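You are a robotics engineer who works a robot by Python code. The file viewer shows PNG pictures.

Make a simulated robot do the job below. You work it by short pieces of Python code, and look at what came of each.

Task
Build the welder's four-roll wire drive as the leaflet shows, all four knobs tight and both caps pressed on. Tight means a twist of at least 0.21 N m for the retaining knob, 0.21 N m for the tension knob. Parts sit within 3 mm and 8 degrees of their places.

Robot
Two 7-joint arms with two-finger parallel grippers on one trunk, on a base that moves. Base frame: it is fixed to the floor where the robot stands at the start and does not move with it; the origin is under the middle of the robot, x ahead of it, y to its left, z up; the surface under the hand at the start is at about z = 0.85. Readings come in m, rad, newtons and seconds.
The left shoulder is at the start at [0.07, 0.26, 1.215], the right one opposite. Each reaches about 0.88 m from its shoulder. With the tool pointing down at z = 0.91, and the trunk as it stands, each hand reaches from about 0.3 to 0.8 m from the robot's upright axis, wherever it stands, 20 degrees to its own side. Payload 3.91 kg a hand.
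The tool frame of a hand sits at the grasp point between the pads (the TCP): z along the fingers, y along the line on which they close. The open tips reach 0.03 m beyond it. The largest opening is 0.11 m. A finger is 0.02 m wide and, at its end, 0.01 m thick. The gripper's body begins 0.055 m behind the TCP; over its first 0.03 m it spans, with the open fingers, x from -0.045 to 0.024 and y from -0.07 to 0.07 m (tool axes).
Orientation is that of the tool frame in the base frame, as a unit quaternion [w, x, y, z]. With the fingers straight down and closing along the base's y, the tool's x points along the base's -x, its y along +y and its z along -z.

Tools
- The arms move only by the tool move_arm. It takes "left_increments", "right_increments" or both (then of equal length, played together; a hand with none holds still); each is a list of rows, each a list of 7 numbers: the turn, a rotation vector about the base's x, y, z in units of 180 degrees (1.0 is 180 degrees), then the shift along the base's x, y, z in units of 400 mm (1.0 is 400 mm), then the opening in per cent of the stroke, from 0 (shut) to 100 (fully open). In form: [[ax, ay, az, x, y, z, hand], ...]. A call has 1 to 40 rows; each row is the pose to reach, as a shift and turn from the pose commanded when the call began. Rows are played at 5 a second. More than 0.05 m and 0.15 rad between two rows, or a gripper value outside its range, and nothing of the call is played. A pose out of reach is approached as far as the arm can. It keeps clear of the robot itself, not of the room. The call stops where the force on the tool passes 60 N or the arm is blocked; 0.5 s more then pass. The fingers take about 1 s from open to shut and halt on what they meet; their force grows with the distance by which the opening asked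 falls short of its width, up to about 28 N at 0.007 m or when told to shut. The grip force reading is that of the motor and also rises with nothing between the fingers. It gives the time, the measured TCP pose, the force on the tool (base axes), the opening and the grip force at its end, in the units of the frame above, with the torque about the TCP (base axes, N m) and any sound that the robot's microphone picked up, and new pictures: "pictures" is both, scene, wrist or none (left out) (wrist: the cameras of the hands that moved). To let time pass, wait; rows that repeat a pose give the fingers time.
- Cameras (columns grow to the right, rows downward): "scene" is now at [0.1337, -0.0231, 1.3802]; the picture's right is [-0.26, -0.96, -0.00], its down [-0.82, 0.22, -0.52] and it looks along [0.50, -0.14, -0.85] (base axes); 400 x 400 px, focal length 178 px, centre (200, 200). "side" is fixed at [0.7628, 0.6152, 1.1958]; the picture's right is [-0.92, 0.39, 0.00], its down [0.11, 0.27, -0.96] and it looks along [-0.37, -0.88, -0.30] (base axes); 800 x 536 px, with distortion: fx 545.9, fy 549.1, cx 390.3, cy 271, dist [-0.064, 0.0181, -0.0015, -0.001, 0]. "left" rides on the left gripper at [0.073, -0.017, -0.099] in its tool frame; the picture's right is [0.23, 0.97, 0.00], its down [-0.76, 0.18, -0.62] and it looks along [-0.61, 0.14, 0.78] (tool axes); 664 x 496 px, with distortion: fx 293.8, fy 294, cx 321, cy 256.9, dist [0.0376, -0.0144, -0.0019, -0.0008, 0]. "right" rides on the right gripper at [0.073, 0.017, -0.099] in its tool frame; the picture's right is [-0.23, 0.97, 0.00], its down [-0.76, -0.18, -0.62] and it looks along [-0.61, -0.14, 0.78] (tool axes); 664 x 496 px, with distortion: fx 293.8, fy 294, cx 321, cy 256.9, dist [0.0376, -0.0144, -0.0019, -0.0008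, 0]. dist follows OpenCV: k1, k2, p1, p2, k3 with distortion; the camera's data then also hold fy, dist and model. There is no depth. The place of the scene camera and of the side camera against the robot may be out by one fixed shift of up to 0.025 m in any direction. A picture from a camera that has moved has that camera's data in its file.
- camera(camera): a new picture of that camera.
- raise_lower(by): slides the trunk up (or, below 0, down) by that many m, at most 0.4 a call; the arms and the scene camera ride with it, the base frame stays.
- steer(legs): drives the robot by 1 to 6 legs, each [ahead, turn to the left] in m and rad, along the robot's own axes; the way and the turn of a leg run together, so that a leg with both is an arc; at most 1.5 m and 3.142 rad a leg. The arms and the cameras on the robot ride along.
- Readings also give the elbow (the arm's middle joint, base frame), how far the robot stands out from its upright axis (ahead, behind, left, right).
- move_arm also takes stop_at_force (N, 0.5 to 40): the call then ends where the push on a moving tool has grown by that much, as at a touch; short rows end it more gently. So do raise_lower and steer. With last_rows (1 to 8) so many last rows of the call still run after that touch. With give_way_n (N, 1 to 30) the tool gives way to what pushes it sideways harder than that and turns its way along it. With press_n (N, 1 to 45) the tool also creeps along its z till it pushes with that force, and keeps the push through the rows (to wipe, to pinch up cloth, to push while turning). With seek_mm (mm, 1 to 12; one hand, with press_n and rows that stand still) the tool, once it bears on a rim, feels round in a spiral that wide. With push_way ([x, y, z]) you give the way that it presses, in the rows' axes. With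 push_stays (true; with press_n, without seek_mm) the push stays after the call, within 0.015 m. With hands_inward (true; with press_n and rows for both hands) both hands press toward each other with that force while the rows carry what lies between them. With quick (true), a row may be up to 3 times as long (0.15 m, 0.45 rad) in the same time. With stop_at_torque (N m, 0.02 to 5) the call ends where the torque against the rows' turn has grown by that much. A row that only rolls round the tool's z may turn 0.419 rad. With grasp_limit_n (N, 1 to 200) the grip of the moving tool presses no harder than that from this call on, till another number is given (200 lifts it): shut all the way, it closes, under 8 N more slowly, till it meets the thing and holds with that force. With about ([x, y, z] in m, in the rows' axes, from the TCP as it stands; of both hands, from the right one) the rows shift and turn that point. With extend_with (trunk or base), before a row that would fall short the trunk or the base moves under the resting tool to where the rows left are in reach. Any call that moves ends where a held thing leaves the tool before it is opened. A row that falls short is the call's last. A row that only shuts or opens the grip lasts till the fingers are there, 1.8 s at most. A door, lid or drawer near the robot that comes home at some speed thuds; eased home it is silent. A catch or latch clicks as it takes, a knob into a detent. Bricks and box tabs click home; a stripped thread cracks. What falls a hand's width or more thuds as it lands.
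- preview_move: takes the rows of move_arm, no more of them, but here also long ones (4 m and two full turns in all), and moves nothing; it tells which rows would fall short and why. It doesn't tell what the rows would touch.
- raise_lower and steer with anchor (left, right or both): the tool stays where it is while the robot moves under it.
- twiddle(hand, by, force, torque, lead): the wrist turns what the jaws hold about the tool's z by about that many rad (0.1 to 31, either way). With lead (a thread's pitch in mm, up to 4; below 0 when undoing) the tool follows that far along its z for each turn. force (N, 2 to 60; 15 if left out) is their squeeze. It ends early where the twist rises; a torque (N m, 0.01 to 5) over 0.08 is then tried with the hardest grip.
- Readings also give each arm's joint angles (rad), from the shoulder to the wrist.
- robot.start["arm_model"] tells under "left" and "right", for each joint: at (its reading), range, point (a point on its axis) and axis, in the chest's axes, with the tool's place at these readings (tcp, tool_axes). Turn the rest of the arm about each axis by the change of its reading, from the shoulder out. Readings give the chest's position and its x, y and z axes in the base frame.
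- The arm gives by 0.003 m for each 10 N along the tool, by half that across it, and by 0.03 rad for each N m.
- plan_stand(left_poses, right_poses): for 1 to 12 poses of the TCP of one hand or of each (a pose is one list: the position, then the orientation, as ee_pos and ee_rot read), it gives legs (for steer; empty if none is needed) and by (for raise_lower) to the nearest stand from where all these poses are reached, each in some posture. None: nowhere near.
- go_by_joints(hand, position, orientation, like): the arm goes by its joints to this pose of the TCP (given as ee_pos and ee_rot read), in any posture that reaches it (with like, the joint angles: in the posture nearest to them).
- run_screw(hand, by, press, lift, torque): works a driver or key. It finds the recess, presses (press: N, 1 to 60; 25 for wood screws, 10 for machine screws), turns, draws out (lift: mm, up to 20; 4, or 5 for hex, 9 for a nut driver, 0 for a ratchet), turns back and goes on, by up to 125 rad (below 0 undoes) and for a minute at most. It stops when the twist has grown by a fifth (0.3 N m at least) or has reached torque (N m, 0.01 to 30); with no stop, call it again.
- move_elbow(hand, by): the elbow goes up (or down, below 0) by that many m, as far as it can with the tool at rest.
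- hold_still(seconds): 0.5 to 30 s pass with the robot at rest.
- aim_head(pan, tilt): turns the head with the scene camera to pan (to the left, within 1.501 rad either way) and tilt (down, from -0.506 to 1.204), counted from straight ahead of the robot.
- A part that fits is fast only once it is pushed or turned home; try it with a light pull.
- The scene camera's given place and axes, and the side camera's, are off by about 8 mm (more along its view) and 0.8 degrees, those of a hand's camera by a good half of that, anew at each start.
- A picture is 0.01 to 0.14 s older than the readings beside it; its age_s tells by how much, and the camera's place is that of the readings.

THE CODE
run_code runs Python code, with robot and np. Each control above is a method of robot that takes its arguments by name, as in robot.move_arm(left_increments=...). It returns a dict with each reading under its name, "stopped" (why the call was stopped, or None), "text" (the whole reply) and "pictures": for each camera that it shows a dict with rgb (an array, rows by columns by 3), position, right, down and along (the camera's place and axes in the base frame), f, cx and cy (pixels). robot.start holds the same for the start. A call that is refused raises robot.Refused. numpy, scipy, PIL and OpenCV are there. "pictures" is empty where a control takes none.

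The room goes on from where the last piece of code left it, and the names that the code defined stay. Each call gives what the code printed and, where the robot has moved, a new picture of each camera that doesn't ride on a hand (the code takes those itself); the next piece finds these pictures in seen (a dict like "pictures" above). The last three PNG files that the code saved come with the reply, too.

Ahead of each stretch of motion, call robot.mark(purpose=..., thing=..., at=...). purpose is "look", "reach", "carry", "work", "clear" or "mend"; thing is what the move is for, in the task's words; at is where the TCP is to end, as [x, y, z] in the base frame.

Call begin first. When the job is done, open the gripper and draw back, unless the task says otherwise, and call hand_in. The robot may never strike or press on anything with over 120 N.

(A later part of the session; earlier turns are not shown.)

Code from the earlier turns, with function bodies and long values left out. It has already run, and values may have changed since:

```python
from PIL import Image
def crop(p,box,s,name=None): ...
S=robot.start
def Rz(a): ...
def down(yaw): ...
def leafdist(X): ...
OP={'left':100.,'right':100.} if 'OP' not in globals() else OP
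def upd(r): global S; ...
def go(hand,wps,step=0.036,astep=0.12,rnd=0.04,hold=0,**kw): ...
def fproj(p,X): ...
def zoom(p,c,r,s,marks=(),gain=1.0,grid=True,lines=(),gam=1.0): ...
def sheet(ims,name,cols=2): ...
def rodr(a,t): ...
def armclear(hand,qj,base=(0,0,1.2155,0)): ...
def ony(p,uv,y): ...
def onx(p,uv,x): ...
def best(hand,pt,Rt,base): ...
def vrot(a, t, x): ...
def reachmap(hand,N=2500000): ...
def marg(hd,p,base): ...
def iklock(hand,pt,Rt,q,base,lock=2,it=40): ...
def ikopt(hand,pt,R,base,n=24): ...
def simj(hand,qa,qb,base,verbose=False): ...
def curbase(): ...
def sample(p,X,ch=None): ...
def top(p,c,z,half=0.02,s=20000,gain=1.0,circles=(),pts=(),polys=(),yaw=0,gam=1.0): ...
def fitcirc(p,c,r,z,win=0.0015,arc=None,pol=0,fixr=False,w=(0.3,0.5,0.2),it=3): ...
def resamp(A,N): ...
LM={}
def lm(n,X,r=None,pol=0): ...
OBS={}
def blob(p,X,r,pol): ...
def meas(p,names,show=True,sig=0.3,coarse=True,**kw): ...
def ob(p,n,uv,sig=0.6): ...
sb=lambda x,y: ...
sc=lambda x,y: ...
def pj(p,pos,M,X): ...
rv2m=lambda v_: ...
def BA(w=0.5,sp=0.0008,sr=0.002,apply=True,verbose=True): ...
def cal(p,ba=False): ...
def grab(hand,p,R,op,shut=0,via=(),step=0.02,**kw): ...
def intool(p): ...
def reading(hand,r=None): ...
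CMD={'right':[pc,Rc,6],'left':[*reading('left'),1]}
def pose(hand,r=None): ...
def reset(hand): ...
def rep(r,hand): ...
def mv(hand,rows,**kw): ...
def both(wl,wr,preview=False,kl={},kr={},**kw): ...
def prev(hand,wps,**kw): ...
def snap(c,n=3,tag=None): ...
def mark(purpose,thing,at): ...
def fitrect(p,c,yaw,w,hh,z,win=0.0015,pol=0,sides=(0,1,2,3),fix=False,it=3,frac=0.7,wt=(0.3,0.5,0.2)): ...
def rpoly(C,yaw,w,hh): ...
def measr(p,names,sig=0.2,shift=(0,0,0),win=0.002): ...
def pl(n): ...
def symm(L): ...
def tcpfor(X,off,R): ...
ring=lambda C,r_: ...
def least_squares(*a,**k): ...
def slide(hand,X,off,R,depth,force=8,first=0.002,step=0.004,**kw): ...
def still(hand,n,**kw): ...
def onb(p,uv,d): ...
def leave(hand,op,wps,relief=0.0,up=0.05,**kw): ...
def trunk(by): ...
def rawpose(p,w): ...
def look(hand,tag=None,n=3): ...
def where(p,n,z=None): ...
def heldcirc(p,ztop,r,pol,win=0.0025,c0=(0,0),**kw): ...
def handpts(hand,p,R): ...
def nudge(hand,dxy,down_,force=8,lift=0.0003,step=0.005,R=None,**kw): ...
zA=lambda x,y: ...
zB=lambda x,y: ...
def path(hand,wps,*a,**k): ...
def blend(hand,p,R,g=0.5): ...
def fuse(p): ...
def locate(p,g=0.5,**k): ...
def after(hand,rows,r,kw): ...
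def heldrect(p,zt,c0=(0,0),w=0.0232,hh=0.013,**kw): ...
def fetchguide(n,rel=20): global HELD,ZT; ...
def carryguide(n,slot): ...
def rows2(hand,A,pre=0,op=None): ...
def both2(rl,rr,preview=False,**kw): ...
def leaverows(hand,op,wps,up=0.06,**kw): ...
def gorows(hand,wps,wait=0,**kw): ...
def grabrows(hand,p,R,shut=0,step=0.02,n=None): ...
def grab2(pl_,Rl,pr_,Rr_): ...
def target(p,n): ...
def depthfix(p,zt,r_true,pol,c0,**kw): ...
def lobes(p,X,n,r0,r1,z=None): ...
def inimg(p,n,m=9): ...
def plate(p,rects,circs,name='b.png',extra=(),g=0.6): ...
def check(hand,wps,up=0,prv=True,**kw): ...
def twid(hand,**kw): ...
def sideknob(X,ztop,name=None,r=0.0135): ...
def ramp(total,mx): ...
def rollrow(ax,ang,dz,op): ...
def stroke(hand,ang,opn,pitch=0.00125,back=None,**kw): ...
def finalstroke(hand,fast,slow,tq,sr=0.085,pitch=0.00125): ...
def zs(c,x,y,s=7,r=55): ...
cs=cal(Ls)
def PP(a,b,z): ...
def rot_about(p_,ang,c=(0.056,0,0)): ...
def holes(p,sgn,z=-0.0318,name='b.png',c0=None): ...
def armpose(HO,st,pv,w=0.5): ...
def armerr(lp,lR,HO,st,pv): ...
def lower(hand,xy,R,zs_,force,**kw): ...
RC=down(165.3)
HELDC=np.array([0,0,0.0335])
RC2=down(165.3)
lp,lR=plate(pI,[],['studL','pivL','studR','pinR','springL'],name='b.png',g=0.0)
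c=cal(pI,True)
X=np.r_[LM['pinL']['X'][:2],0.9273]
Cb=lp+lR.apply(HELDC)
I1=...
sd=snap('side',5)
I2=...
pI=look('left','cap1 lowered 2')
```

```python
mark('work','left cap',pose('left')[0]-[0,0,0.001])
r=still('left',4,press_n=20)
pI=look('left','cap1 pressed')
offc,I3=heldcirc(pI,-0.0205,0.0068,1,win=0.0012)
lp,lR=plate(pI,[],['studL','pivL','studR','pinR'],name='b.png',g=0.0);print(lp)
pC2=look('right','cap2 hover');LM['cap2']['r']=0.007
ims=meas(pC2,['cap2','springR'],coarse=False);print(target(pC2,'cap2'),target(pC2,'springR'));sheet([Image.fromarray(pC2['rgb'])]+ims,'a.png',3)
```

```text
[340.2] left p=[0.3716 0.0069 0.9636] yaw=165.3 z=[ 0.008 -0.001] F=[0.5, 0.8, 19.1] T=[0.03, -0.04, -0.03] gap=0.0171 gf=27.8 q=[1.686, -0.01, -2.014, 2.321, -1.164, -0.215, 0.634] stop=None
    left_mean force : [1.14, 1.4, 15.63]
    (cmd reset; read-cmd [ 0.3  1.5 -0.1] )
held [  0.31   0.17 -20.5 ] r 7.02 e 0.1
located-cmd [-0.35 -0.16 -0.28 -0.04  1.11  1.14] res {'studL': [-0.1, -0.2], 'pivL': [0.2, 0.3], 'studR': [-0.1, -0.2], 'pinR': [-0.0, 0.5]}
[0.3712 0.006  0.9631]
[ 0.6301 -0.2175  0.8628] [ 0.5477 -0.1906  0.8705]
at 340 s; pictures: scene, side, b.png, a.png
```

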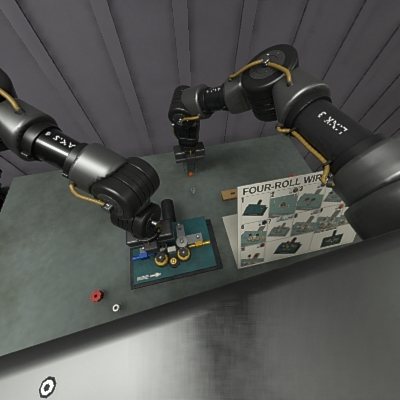

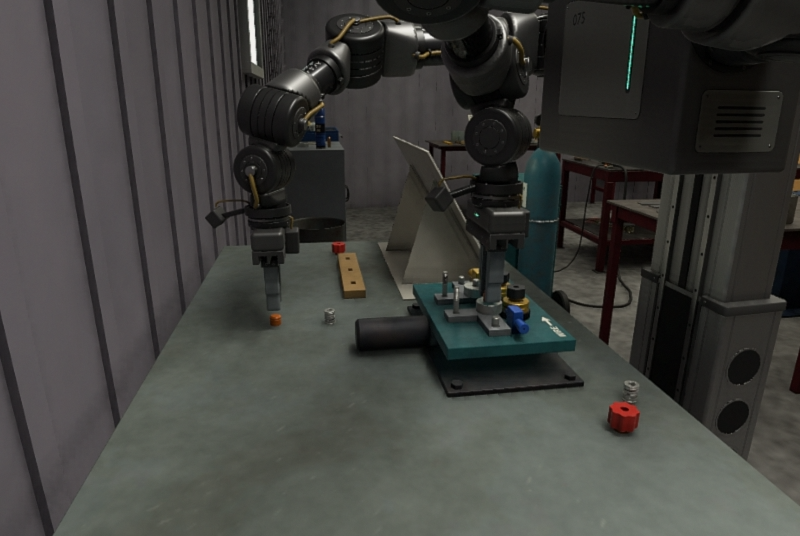

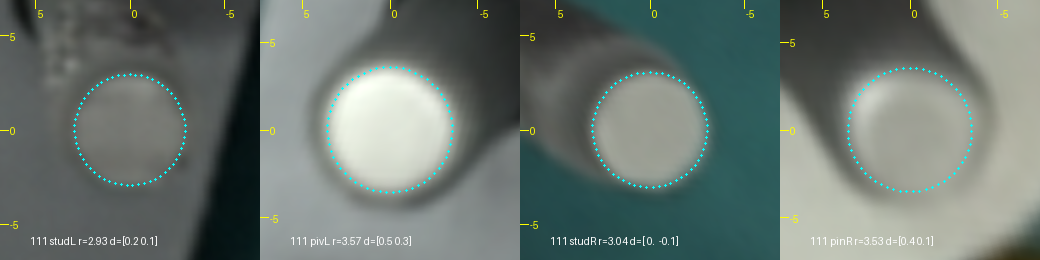

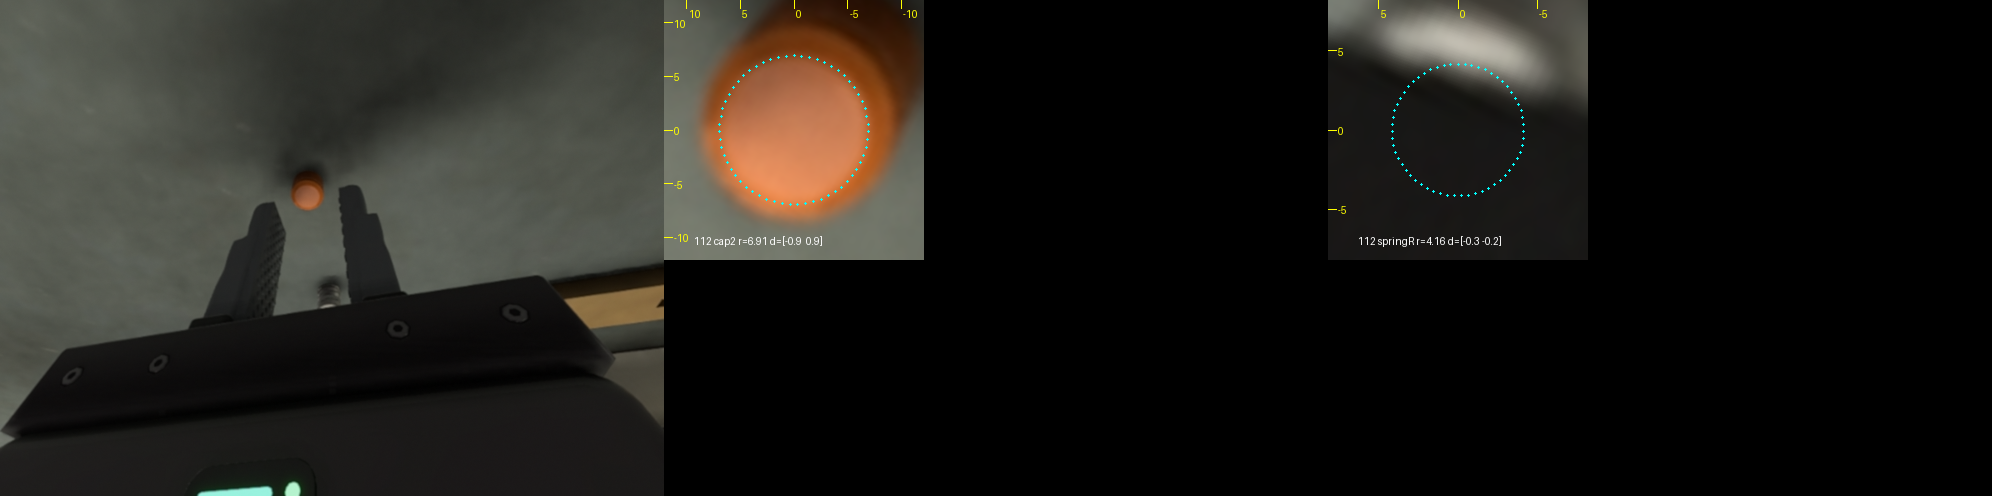

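```python
del OBS[(pC2['i'],'springR')]
r=upd(robot.hold_still(seconds=0.5));print(S['left_contact_force'],S['chest position'])
TLs=[(0.28,0.19,0.887),(0.28,0.19,0.93),(0.3365,0.234,0.888),(0.3365,0.234,0.94),(0.35,0.12,1.0),PP(-34,67,1.01),PP(-34,67,0.95)]
TRs=[(0.548,-0.19,0.887),(0.4086,-0.587,0.888),(0.4086,-0.587,0.94),PP(34,67,1.01),PP(34,67,0.95),PP(34,19,0.963),PP(34,19,1.0)]
res=[]
for d in np.arange(0,0.17,0.02):
  for dh in np.arange(0,0.45,0.05):
    hm=-0.2+dh/2;x=0.056-d*np.cos(hm);y=-d*np.sin(hm)
    for z in(1.26,1.28,1.30,1.32,1.34):
        b=np.array([x,y,z,-0.2+dh]);ml=[marg('left',p_,b) for p_ in TLs];mr=[marg('right',p_,b) for p_ in TRs]
        res.append((min(ml+mr),d,dh,z,np.round(ml,2),np.round(mr,2)))
res.sort(key=lambda t:-t[0])
for t in res[:8]: print(t)
print()
for t in [t for t in res if t[3]==1.30 and t[1]<=0.101][:8]: print(t)
```

```text
[0.6, 0.0, 17.7] [0.0554, 0.0006, 1.2959]
(0.29555622141888876, np.float64(0.14), np.float64(0.2), 1.32, array([0.39, 0.32, 0.43, 0.4 , 0.43, 0.3 , 0.3 ]), array([0.32, 0.42, 0.41, 0.44, 0.44, 0.44, 0.45]))
(0.2871190999143969, np.float64(0.16), np.float64(0.2), 1.28, array([0.37, 0.31, 0.42, 0.4 , 0.45, 0.29, 0.29]), array([0.32, 0.4 , 0.35, 0.44, 0.44, 0.45, 0.45]))
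(0.2865366343316601, np.float64(0.16), np.float64(0.2), 1.3, array([0.4 , 0.34, 0.43, 0.4 , 0.44, 0.29, 0.29]), array([0.3 , 0.38, 0.37, 0.44, 0.44, 0.44, 0.45]))
(0.28445376317472126, np.float64(0.14), np.float64(0.15000000000000002), 1.32, array([0.36, 0.29, 0.42, 0.39, 0.42, 0.34, 0.34]), array([0.28, 0.38, 0.41, 0.44, 0.44, 0.44, 0.44]))
(0.2805465423945419, np.float64(0.14), np.float64(0.2), 1.3, array([0.36, 0.28, 0.42, 0.39, 0.44, 0.3 , 0.3 ]), array([0.36, 0.42, 0.38, 0.44, 0.44, 0.44, 0.46]))
(0.27774092602096373, np.float64(0.12), np.float64(0.2), 1.34, array([0.28, 0.3 , 0.38, 0.4 , 0.43, 0.31, 0.31]), array([0.33, 0.45, 0.44, 0.44, 0.44, 0.43, 0.44]))
(0.2760741221364318, np.float64(0.16), np.float64(0.2), 1.26, array([0.34, 0.28, 0.41, 0.4 , 0.45, 0.3 , 0.29]), array([0.34, 0.39, 0.31, 0.44, 0.44, 0.45, 0.46]))
(0.26863397933703526, np.float64(0.12), np.float64(0.2), 1.32, array([0.34, 0.27, 0.41, 0.38, 0.42, 0.31, 0.31]), array([0.4 , 0.46, 0.41, 0.44, 0.44, 0.44, 0.45]))

(0.2288781958856511, np.float64(0.1), np.float64(0.30000000000000004), 1.3, array([0.33, 0.24, 0.42, 0.37, 0.43, 0.23, 0.23]), array([0.44, 0.47, 0.34, 0.44, 0.43, 0.37, 0.34]))
(0.19116346899832368, np.float64(0.1), np.float64(0.25), 1.3, array([0.28, 0.19, 0.4 , 0.33, 0.4 , 0.29, 0.27]), array([0.44, 0.47, 0.36, 0.44, 0.44, 0.42, 0.39]))
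(0.1777226180216354, np.float64(0.1), np.float64(0.35000000000000003), 1.3, array([0.35, 0.27, 0.42, 0.4 , 0.44, 0.19, 0.18]), array([0.45, 0.47, 0.32, 0.41, 0.42, 0.35, 0.31]))
(0.16246649198972313, np.float64(0.08), np.float64(0.30000000000000004), 1.3, array([0.26, 0.16, 0.39, 0.31, 0.36, 0.24, 0.24]), array([0.44, 0.47, 0.33, 0.39, 0.42, 0.33, 0.28]))
(0.1572269482367085, np.float64(0.1), np.float64(0.2), 1.3, array([0.26, 0.16, 0.38, 0.29, 0.35, 0.32, 0.31]), array([0.43, 0.46, 0.37, 0.45, 0.44, 0.44, 0.43]))
(0.13063201716304004, np.float64(0.08), np.float64(0.25), 1.3, array([0.24, 0.13, 0.36, 0.26, 0.33, 0.29, 0.27]), array([0.44, 0.47, 0.35, 0.43, 0.43, 0.37, 0.33]))
(0.11819933645646508, np.float64(0.1), np.float64(0.15000000000000002), 1.3, array([0.22, 0.12, 0.35, 0.25, 0.32, 0.36, 0.35]), array([0.43, 0.46, 0.38, 0.45, 0.44, 0.44, 0.45]))
(0.10737604678203477, np.float64(0.06), np.float64(0.30000000000000004), 1.3, array([0.22, 0.11, 0.35, 0.24, 0.32, 0.24, 0.24]), array([0.44, 0.47, 0.24, 0.34, 0.39, 0.28, 0.23]))
at 341 s; pictures: scene, side
```

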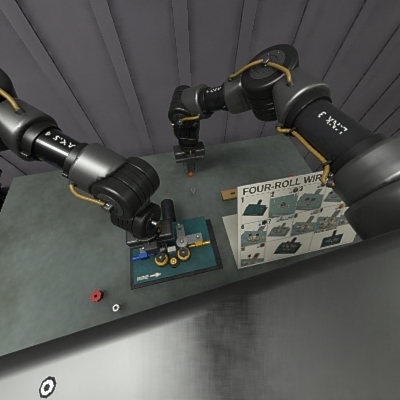

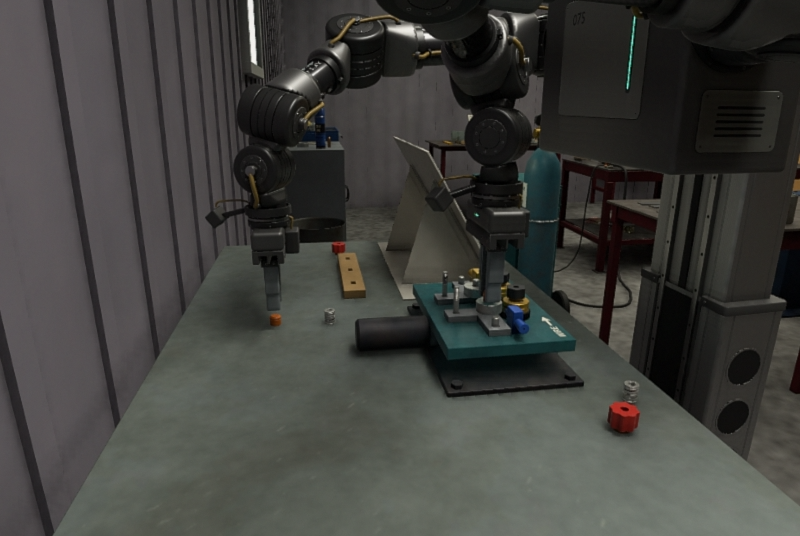

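```python
for d,dh in((0.11,0.25),(0.12,0.22),(0.13,0.2)):
    hm=-0.2+dh/2;b=np.array([0.056-d*np.cos(hm),-d*np.sin(hm),1.30,-0.2+dh]);print(b)
    for nm,hd,p_,yw in[('redR','right',TRs[1],165),('redRup','right',TRs[2],165),('sR','right',TRs[0],165),('stR','right',TRs[4],165),('sL','left',TLs[0],165),('sLu','left',TLs[1],165),('rL','left',TLs[2],165),('stL','left',TLs[6],165)]:
        q_=ikopt(hd,p_,down(yw),b);print('  ',nm,None if q_ is None else (q_.round(2),round(armclear(hd,q_,b),3),round(leafdist(handpts(hd,np.array(p_),down(yw))).min(),3)))
print(S['right_joint angles'],S['left_joint angles'])
```

```text
[-0.0537  0.0082  1.3     0.05  ]
   redR (array([ 1.5 ,  1.2 , -2.07,  1.35, -1.01,  0.09, -1.08]), np.float64(0.107), np.float64(0.092))
   redRup (array([ 1.74,  1.24, -2.21,  1.43, -1.1 ,  0.12, -1.05]), np.float64(0.144), np.float64(0.094))
   sR (array([ 1.53,  0.34, -2.12,  1.27, -1.02,  0.12, -0.28]), np.float64(0.151), np.float64(0.147))
   stR (array([ 1.71,  0.19, -2.12,  1.91, -1.03, -0.03,  0.41]), np.float64(0.168), np.float64(0.092))
   sL (array([ 1.48,  0.34, -2.12,  2.21, -1.14, -0.41, -0.07]), np.float64(0.413), np.float64(0.318))
   sLu (array([ 1.75,  0.21, -2.36,  2.31, -0.87, -0.33,  0.03]), np.float64(0.421), np.float64(0.322))
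   rL (array([ 1.55,  0.46, -2.17,  2.07, -1.03, -0.29, -0.35]), np.float64(0.457), np.float64(0.372))
   stL (array([ 1.62, -0.14, -1.97,  1.49, -1.17,  0.08, -0.24]), np.float64(0.235), np.float64(0.16))
[-0.0635  0.0108  1.3     0.02  ]
   redR (array([ 1.52,  1.12, -2.12,  1.28, -1.  ,  0.14, -1.08]), np.float64(0.106), np.float64(0.092))
   redRup (array([ 1.69,  1.16, -2.17,  1.36, -1.11,  0.15, -1.07]), np.float64(0.142), np.float64(0.094))
   sR (array([ 1.52,  0.28, -2.12,  1.17, -1.03,  0.17, -0.34]), np.float64(0.141), np.float64(0.147))
   stR (array([ 1.71,  0.16, -2.12,  1.84, -1.03, -0.  ,  0.36]), np.float64(0.168), np.float64(0.092))
   sL (array([ 1.48,  0.36, -2.12,  2.21, -1.14, -0.4 , -0.07]), np.float64(0.413), np.float64(0.318))
   sLu (array([ 1.54,  0.38, -2.02,  2.3 , -1.23, -0.32,  0.02]), np.float64(0.421), np.float64(0.322))
   rL (array([ 1.55,  0.49, -2.17,  2.06, -1.03, -0.29, -0.36]), np.float64(0.457), np.float64(0.372))
   stL (array([ 1.62, -0.12, -1.97,  1.48, -1.17,  0.08, -0.25]), np.float64(0.235), np.float64(0.16))
[-0.0734  0.013   1.3     0.    ]
   redR (array([ 1.52,  1.06, -2.12,  1.21, -1.  ,  0.17, -1.1 ]), np.float64(0.104), np.float64(0.092))
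   redRup (array([ 1.68,  1.1 , -2.17,  1.29, -1.1 ,  0.18, -1.08]), np.float64(0.141), np.float64(0.094))
   sR (array([ 1.51,  0.22, -2.12,  1.06, -1.04,  0.21, -0.4 ]), np.float64(0.132), np.float64(0.147))
   stR (array([ 1.71,  0.14, -2.12,  1.79, -1.03,  0.03,  0.31]), np.float64(0.168), np.float64(0.092))
   sL (array([ 1.48,  0.38, -2.12,  2.19, -1.13, -0.39, -0.09]), np.float64(0.413), np.float64(0.318))
   sLu (array([ 1.55,  0.4 , -2.02,  2.29, -1.23, -0.31,  0.  ]), np.float64(0.421), np.float64(0.322))
   rL (array([ 1.55,  0.51, -2.17,  2.04, -1.03, -0.28, -0.37]), np.float64(0.457), np.float64(0.372))
   stL (array([ 1.62, -0.1 , -1.97,  1.46, -1.17,  0.09, -0.27]), np.float64(0.235), np.float64(0.16))
[1.571, 0.047, -2.133, 1.094, -1.061, 0.248, -0.4] [1.686, -0.01, -2.014, 2.321, -1.164, -0.213, 0.634]
at 341 s; pictures: none, as the robot has not moved
```

```python
DC,DH=0.12,0.22
b0=curbase();hm=b0[3]+DH/2;b1=np.array([b0[0]-DC*np.cos(hm),b0[1]-DC*np.sin(hm),b0[2],b0[3]+DH]);print(b0,b1)
def ride(p_,ba,bb): return Rz(np.degrees(bb[3]-ba[3])).apply(np.array(p_)-ba[:3])+bb[:3]
WL=ride([0.282,0.186,0.975],b1,b0);print(WL,marg('left',WL,b0))
RW=down(165.3-np.degrees(DH))
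GC2=np.array([0.6303,-0.2177,0.883])
# left: ease the push, open, rise, go
p0,R0=pose('left');rel=0.005
wl=[(np.array([0.40,0.06,0.995]),down(159),None),(WL,RW,30)]
OPs=OP['left'];OP['left']=26/1.1;A=path('left',[(p0+[0,0,0.035],R0,26)]+wl,rnd=0.015);OP['left']=OPs;A[:,2]+=rel
rl=[[0,0,0,0,0,rel/0.4,0.],[0,0,0,0,0,rel/0.4,26/1.1]]+rows2('left',A)
rr=grabrows('right',GC2,RC2);rr=[[0,0,0,0,0,0,OP['right']]]*2+rr;N=max(len(rl),len(rr));rl+=[rl[-1]]*(N-len(rl));rr+=[rr[-1]]*(N-len(rr))
rl.append(rl[-1]);rr.append(rr[-1][:6]+[0.])
if both2(rl,rr,preview=True):
    mark('clear','left cap',WL);mark('reach','right cap',GC2)
    CMD['left'][0]=p0-[0,0,rel]
    r=both2(rl,rr)
    pCg=look('right','cap2 gripped');offc,I3=heldcirc(pCg,-0.020,0.0069,1,win=0.0015)
    sd=snap('side',5);X=np.r_[LM['pinL']['X'][:2],0.9425]
    sheet([I3,zoom(sd,fproj(cs,X)[0]+[-4,2],28,12,gain=1.8)],'a.png',2)
```

```text
[ 0.0554  0.0006  1.2959 -0.197 ] [-0.0641  0.011   1.2959  0.023 ]
[0.4314 0.0958 0.975 ] 0.16276304596911778
9 every row is in reach
[343.4] left p=[0.4316 0.0976 0.9723] yaw=152.8 z=[0.002 0.001] F=[-0.1, 0.2, 0.1] T=[-0.01, -0.02, -0.01] gap=0.0259 gf=0.1 q=[1.723, 0.347, -2.053, 2.388, -1.168, -0.206, 0.113] stop=None
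    read-cmd [ 0.2  1.8 -2.7] [ 1.5 -2.4  2.1]
[343.4] right p=[ 0.6291 -0.2193  0.8838] yaw=165.3 z=[-0.002 -0.002] F=[0.0, -0.9, 0.3] T=[0.01, -0.01, 0.01] gap=0.0167 gf=28.1 q=[1.52, 0.028, -2.152, 1.04, -1.033, 0.237, -0.419] stop=None
    read-cmd [-1.2 -1.6  0.8] [-1.7  2.2 -0.1]
held [ -0.52   0.17 -20.  ] r 6.65 e 0.1
at 343 s; pictures: scene, side, a.png
```

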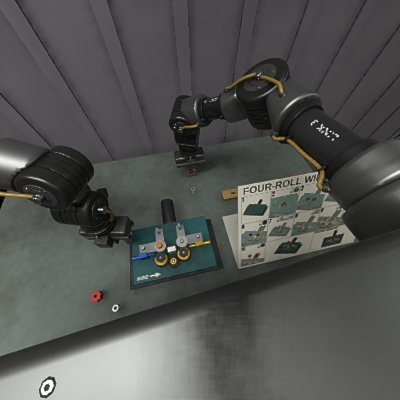

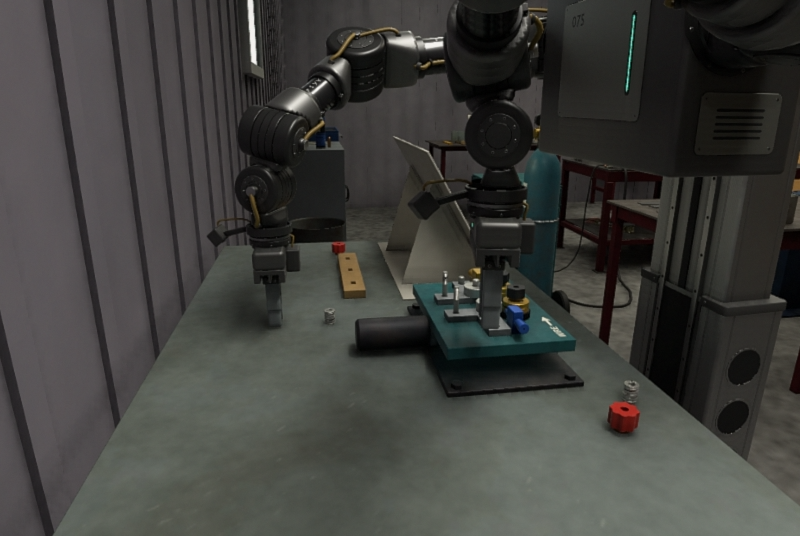

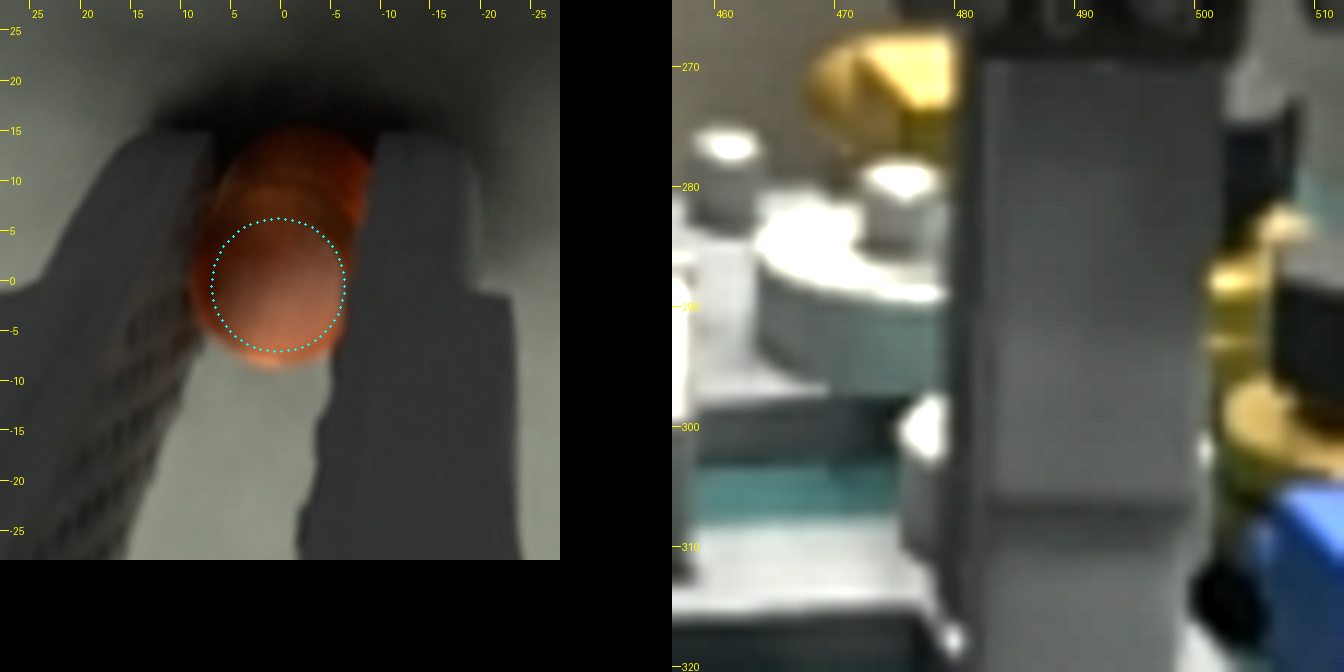

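```python
WR=np.array([0.605,-0.208,1.0]);print(ride(WR,b0,b1))
for t in np.linspace(0,1,5):
    hm=b0[3]+DH*t/2;b=np.array([b0[0]-DC*t*np.cos(hm),b0[1]-DC*t*np.sin(hm),b0[2],b0[3]+DH*t]);p_=ride(WR,b0,b);R=down(165.3-np.degrees(DH*(1-t)));q_=ikopt('right',p_,R,b)
    print(round(t,2),round(leafdist(handpts('right',p_,R)).min(),3),round(armclear('right',q_,b),3),ride(pose('left')[0],b0,b))
wr=[(GC2+[0,0,0.04],RC2,None),(WR,RW,None)]
if check('right',wr,rnd=0.025):
    mark('carry','right cap',tcpfor([*LM['pinR']['X'][:2],0.930],HELDC,RC2))
    r=go('right',wr,rnd=0.025)
    r=upd(robot.steer(legs=[[-DC,DH]]));print(r['text']);reset('left');reset('right')
```

```text
[ 0.5177 -0.0726  1.    ]
0.0 0.173 0.227 [0.4314 0.0963 0.9743]
0.25 0.156 0.23 [0.396  0.1219 0.9743]
0.5 0.143 0.233 [0.3593 0.1455 0.9743]
0.75 0.137 0.23 [0.3212 0.167  0.9743]
1.0 0.138 0.228 [0.282  0.1864 0.9743]
rows 6 leaflet 0.173 arm 0.160 wall 0.091 | every row is in reach
[345.0] right p=[ 0.6074 -0.2098  0.9994] yaw=152.6 z=[-0.001 -0.004] F=[0.5, 0.3, 0.0] T=[-0.01, 0.0, 0.01] gap=0.0163 gf=28.3 q=[1.707, 0.133, -1.962, 1.349, -1.237, 0.211, -0.065] stop=None
    read-cmd [ 2.4 -1.8 -0.6] [-3.9  0.9 -1.8]
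clock: 346.9
left_ee_pos: [0.2838, 0.1869, 0.9704]
left_ee_rot: [-0.001, 0.992, -0.127, 0.0]
left_contact_force: [-0.3, -0.3, 0.8]
left_wrist_torque: [-0.01, 0.01, 0.01]
left_finger_gap: 0.0259
left_finger_force: 0.0
left_joint angles: [1.728, 0.349, -2.051, 2.389, -1.168, -0.202, 0.115]
left_elbow: [0.3623, 0.3831, 1.3343]
right_ee_pos: [0.5226, -0.0754, 0.9982]
right_ee_rot: [0.002, 0.992, -0.127, -0.001]
right_contact_force: [0.3, -0.4, -0.5]
right_wrist_torque: [-0.01, 0.03, 0.03]
right_finger_gap: 0.0163
right_finger_force: 27.7
right_joint angles: [1.723, 0.129, -1.986, 1.356, -1.218, 0.229, -0.054]
right_elbow: [0.389, -0.2617, 1.3351]
trunk travel left (down, up): [-0.801, 0.139]
robot x, y, heading: [-0.0611, 0.0131, 0.025]
stands out: [0.675, 0.284, 0.442, 0.359]
chest position: [-0.0605, 0.0092, 1.2913]
chest axes: [[0.9997, 0.0237, -0.0021], [-0.0237, 0.9997, 0.0005], [0.0021, -0.0005, 1.0]]
head pan, tilt: [-0.267, 1.025]
at 347 s; pictures: scene, side
```

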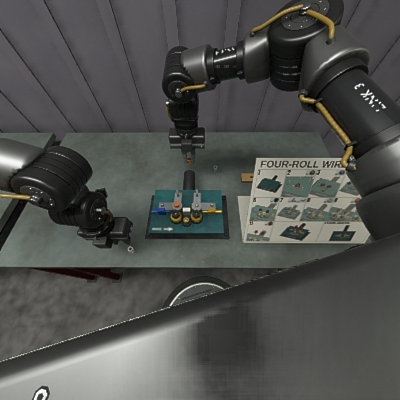

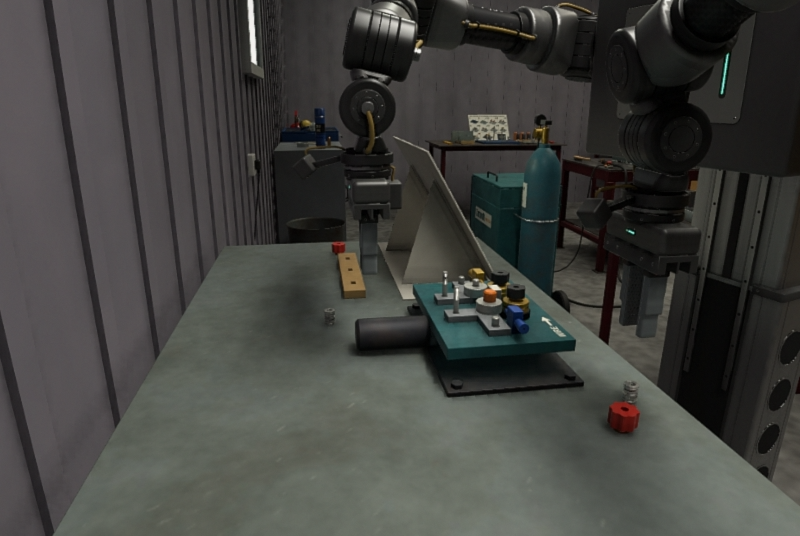

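```python
pa=look('right','cap2 on the way');pb=look('left','springL high')
sheet([Image.fromarray(pb['rgb']),Image.fromarray(pa['rgb'])],'a.png',2)
offc,I3=heldcirc(pa,-0.0205,0.0069,1,win=0.0015,c0=(-0.0005,0))
ims=meas(pb,['springL','redL']);print(target(pb,'springL'),target(pb,'redL'))
sd=snap('side',5);X=np.r_[LM['pinL']['X'][:2],0.9425];Xs=LM['springL']['X']
sheet(ims+[I3,zoom(sd,fproj(cs,X)[0]+[-4,4],22,14,gain=1.6,lines=[fproj(cs,ring(X,0.007)),fproj(cs,ring(X-[0,0,0.013],0.009))]),zoom(sd,fproj(cs,Xs)[0]+[0,8],18,16,gain=1.6,lines=[fproj(cs,ring(Xs,0.008)),fproj(cs,ring(np.r_[Xs[:2],0.85],0.008))]),zoom(sd,fproj(cs,LM['redL']['X'])[0]+[0,8],22,14,gain=1.6,lines=[fproj(cs,ring(LM['redL']['X'],0.015))])],'b.png',3)
```

```text
held [ -1.76   0.4  -20.5 ] r 7.44 e 0.07
[0.2806 0.1897 0.871 ] [0.3369 0.234  0.8749]
at 347 s; pictures: a.png, b.png
```

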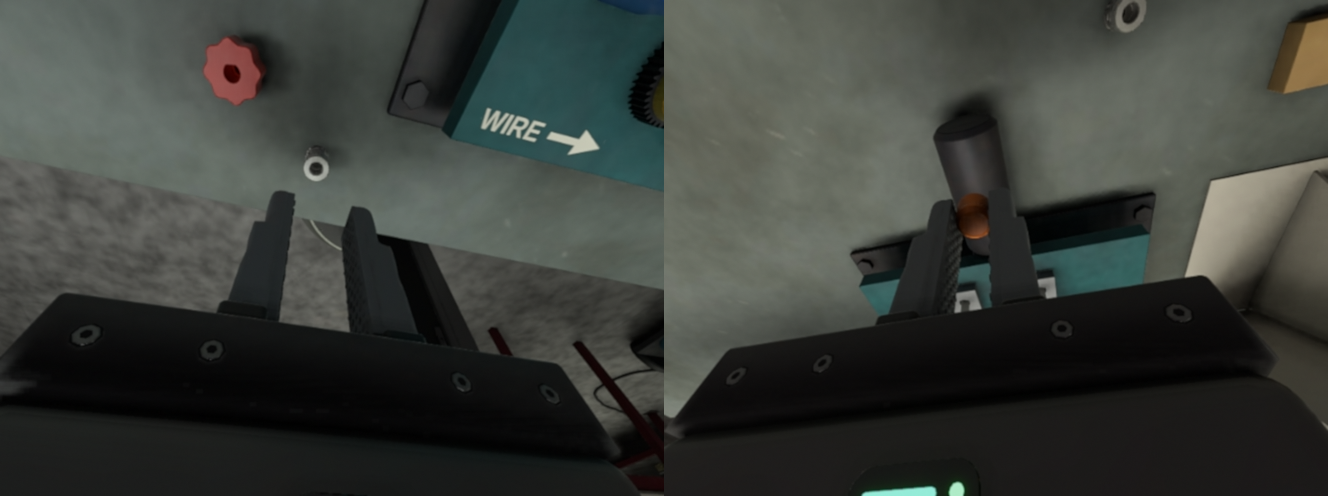

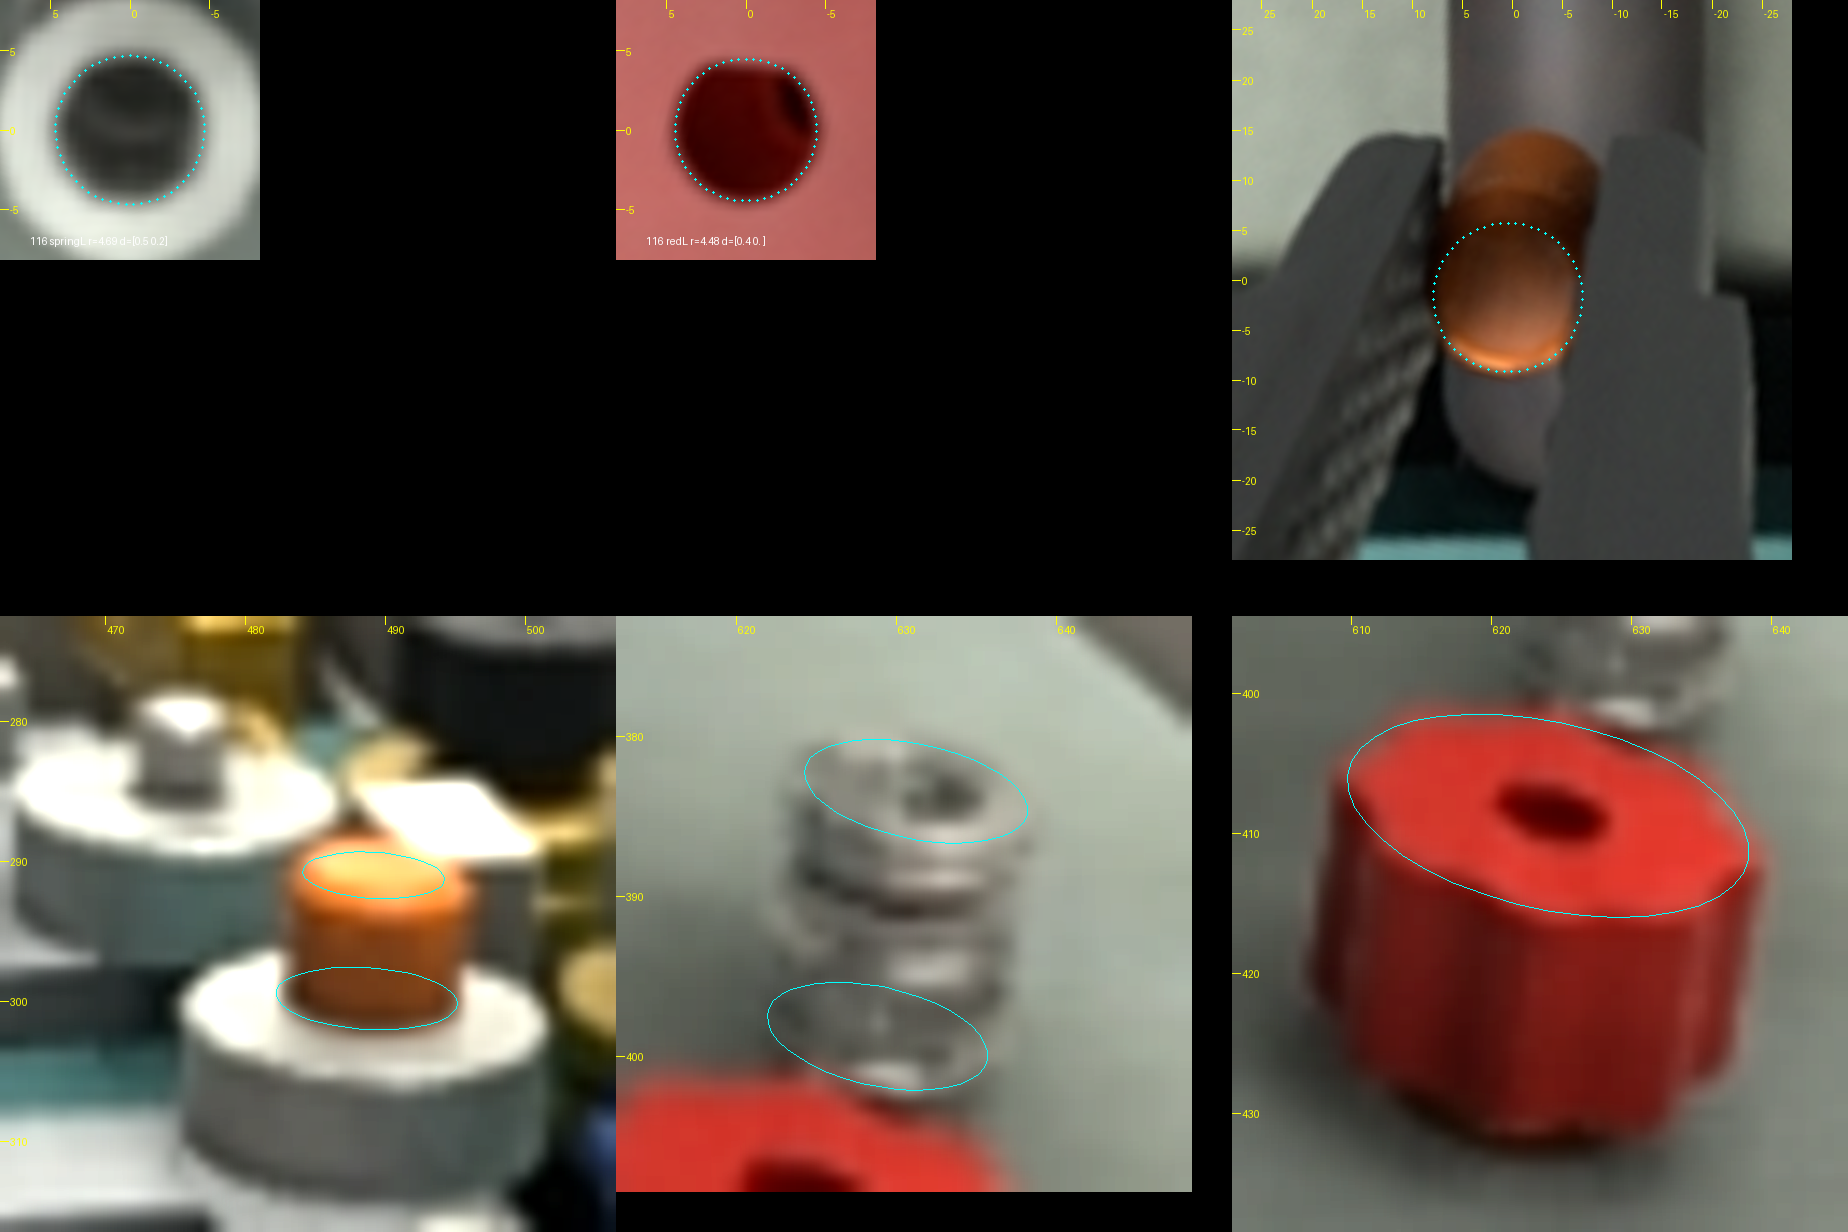

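```python
HELDC2=np.array([-0.0004,-0.0002,0.0337]);HR=tcpfor(LM['pinR']['X']+[0,0,0.0055],HELDC2,RC2)
GS=np.r_[target(pb,'springL')[:2],0.888];RS=down(165.3)
wr=[(np.r_[HR[:2]+[0.006,0.0],1.0],RC2,None),(HR,RC2,None)]
rr=gorows('right',wr,rnd=0.015,step=0.03);rl=gorows('left',[(GS+[0,0,0.035],RS,None),(GS,RS,None)],step=0.018,rnd=0.01)
N=max(len(rl)+1,len(rr));rl+=[rl[-1]]*(N-len(rl));rr+=[rr[-1]]*(N-len(rr));rl.append(rl[-1][:6]+[0.]);rr.append(rr[-1])
if check('right',wr,prv=False,rnd=0.015) and both2(rl,rr,preview=True):
    r=both2(rl,rr)
    pH=look('right','cap2 over pin');Image.fromarray(pH['rgb']).resize((1328,992),Image.BICUBIC).save('a.png')
    offc,I3=heldcirc(pH,-0.0205,0.0068,1,win=0.001,c0=(-0.0004,0.0002))
    lp,lR=plate(pH,[],['studL','pivL','studR','pivR'],name='b.png',g=0.0)
    c=cal(pH,True);X=np.r_[LM['pinR']['X'][:2],0.9273];Cb=lp+lR.apply(HELDC2)
    print('off',((Cb-LM['pinR']['X'])*1000).round(2),pose('right')[0],lp)
    sheet([I3,top(c,X,X[2],half=0.024,s=15000,gain=2.5,circles=[(X,0.018),(X,0.005)],polys=[ring(Cb,0.0085)])],'c.png',2)
```

```text
rows 7 leaflet 0.090 arm 0.178 wall 0.248 | 
9 every row is in reach
[349.3] left p=[0.2789 0.1893 0.8904] yaw=165.4 z=[0.002 0.004] F=[-0.4, -0.4, 0.0] T=[0.01, 0.01, 0.01] gap=0.0163 gf=28.3 q=[1.513, 0.349, -2.124, 2.239, -1.136, -0.391, -0.03] stop=None
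    read-cmd [-1.7 -0.4  2.4] [ 3.7 -2.5  1.9]
[349.3] right p=[ 0.3525 -0.0594  0.978 ] yaw=165.4 z=[-0.001 -0.004] F=[0.2, 0.2, 0.9] T=[0.01, 0.0, 0.0] gap=0.0163 gf=28.9 q=[1.707, 0.166, -1.944, 2.042, -1.201, -0.033, 0.555] stop=None
    read-cmd [-1.2  1.   0.9] [-4.   0.5  1.9]
held [ -0.43   0.63 -20.5 ] r 6.68 e 0.03
located-cmd [-0.33 -0.45  0.77 -0.98  0.48  0.17] res {'studL': [-0.2, -0.2], 'pivL': [0.5, 0.1], 'studR': [-0.1, 0.1], 'pivR': [0.1, 0.1]}
off [-1.66  0.28  7.12] [ 0.3531 -0.0599  0.9775] [ 0.3521 -0.0599  0.9787]
at 349 s; pictures: scene, side, a.png, b.png, c.png
```

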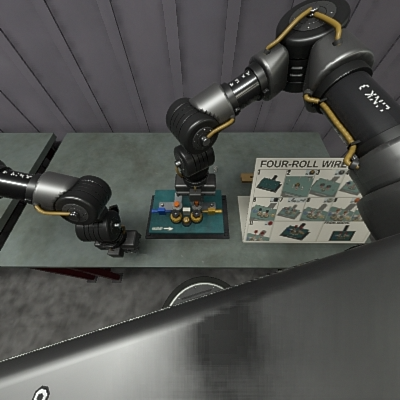

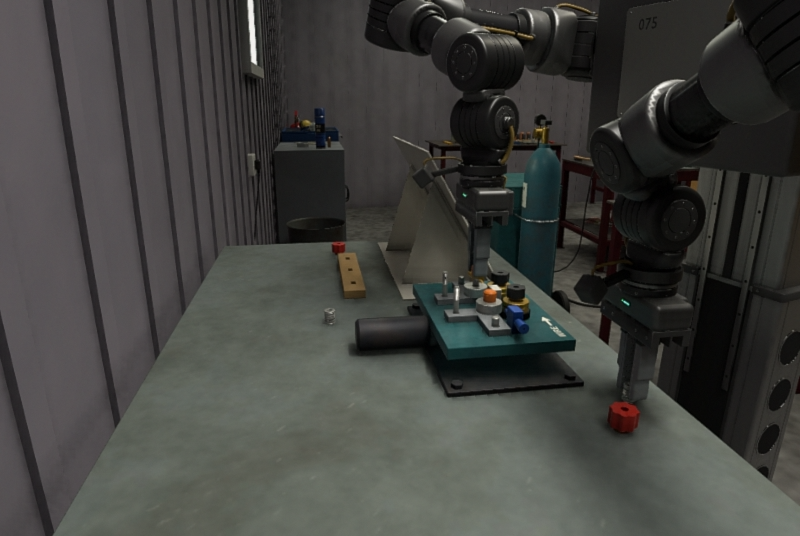

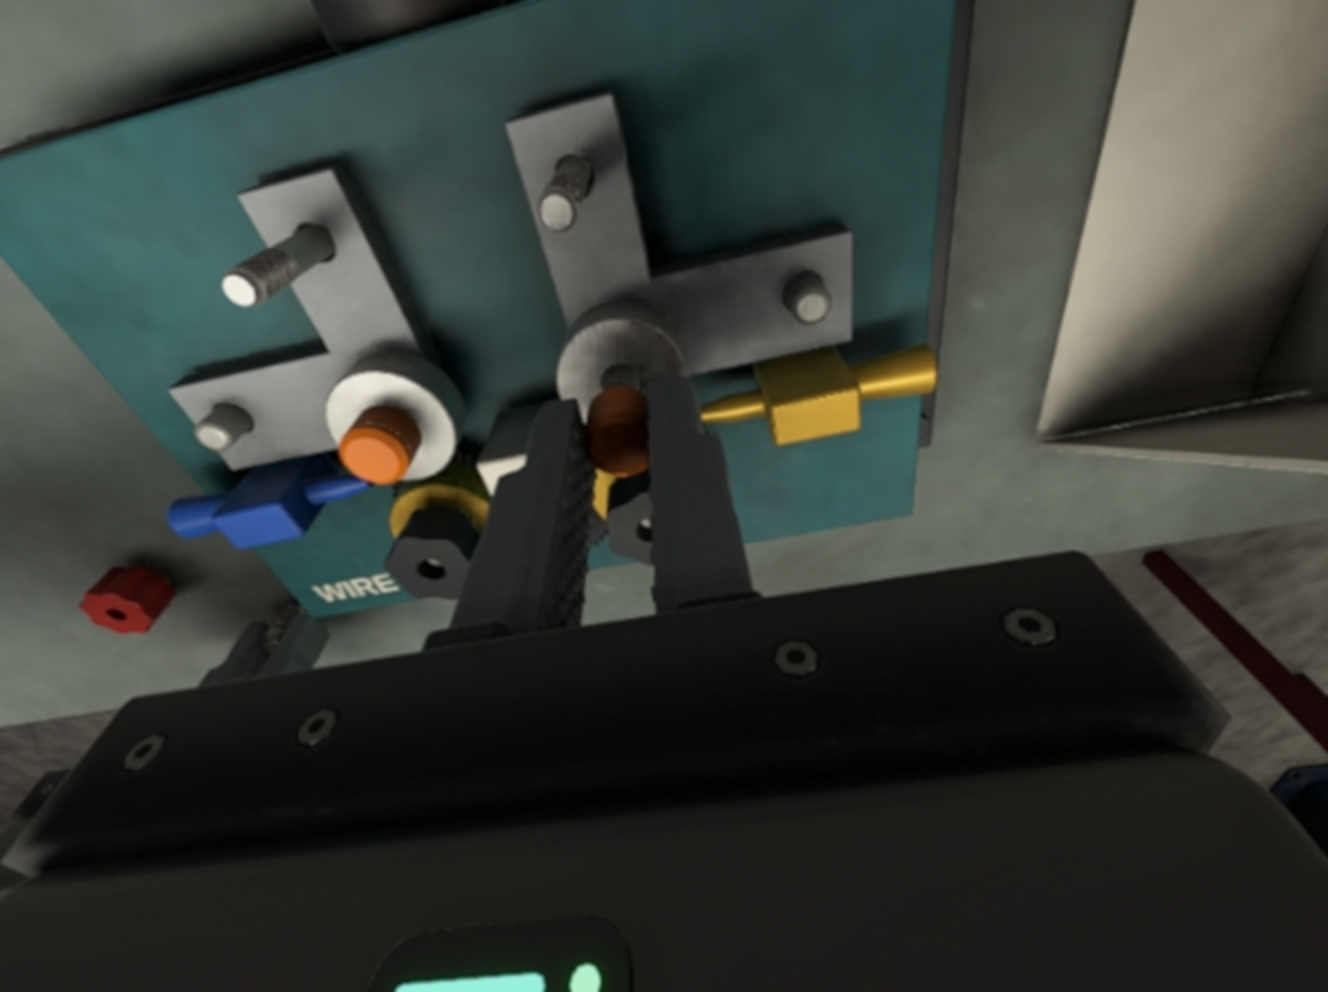

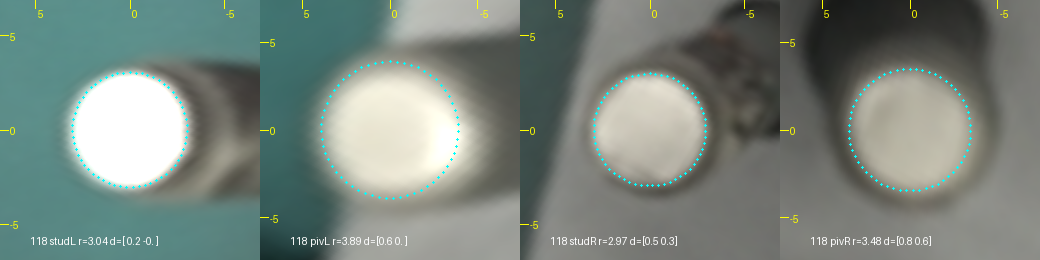

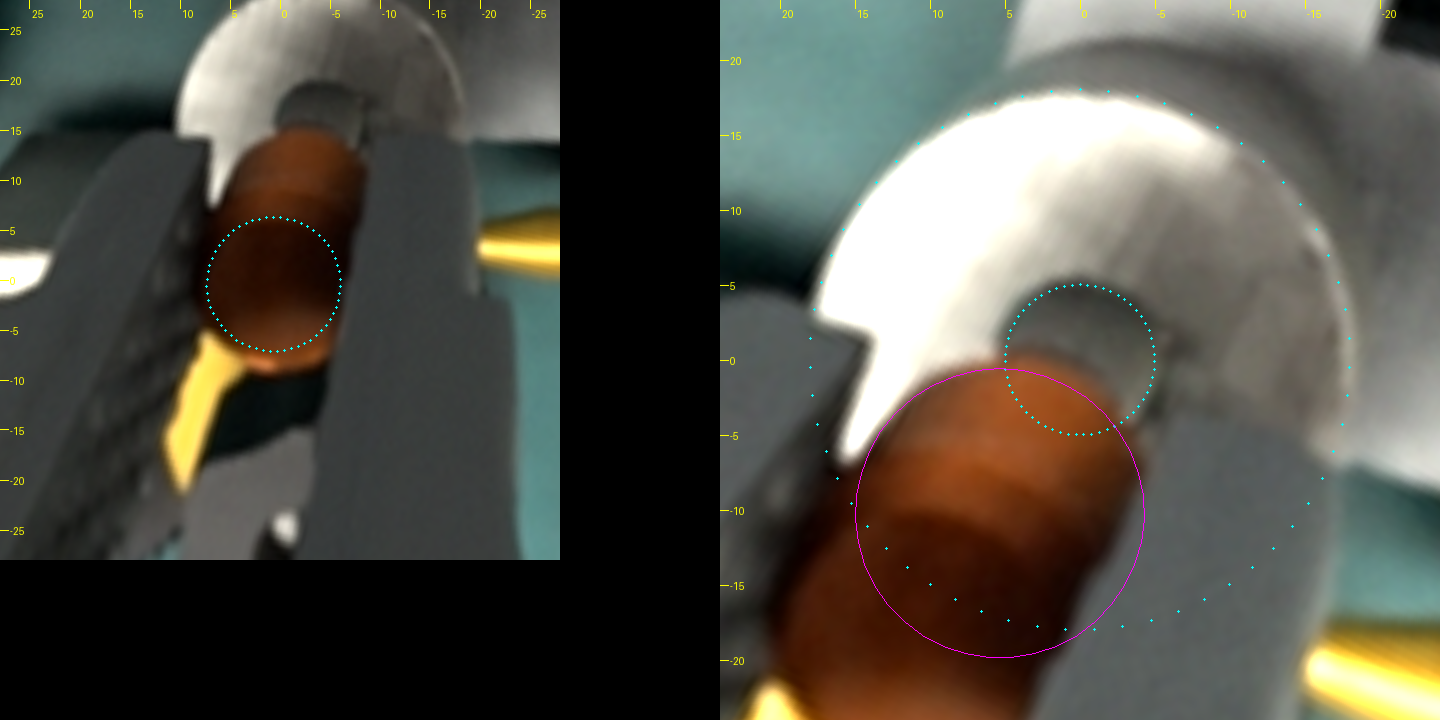

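```python
blend('right',lp,lR,0.7)
HELDC2=np.array([-0.0003,-0.0002,0.0337])
mark('work','right cap',tcpfor([*LM['pinR']['X'][:2],0.930],HELDC2,RC2))
r=slide('right',LM['pinR']['X'],HELDC2,RC2,0.012,force=9,step=0.002)
pI=look('right','cap2 lowered');crop(pI,(210,130,410,290),6,'a.png')
```

```text
[352.0] right p=[ 0.3531 -0.0605  0.9633] yaw=165.3 z=[0.002 0.002] F=[-0.6, -0.7, 1.1] T=[-0.05, -0.03, -0.04] gap=0.0163 gf=28.2 q=[1.672, 0.166, -1.96, 2.019, -1.189, -0.072, 0.531] stop=stopped in row 9 (right hand): the force on the tool changed by as much as was asked; the commanded pose now lies on the row's line, as far along as the tool got
    heard : snap
    stopped in row 9 (right hand) : the force on the tool changed by as much as was asked; the commanded pose now lies on the row's line, as far along as the tool got
    (cmd reset; read-cmd [-0.5 -0.1  3.7] )
at 352 s; pictures: scene, side, a.png
```

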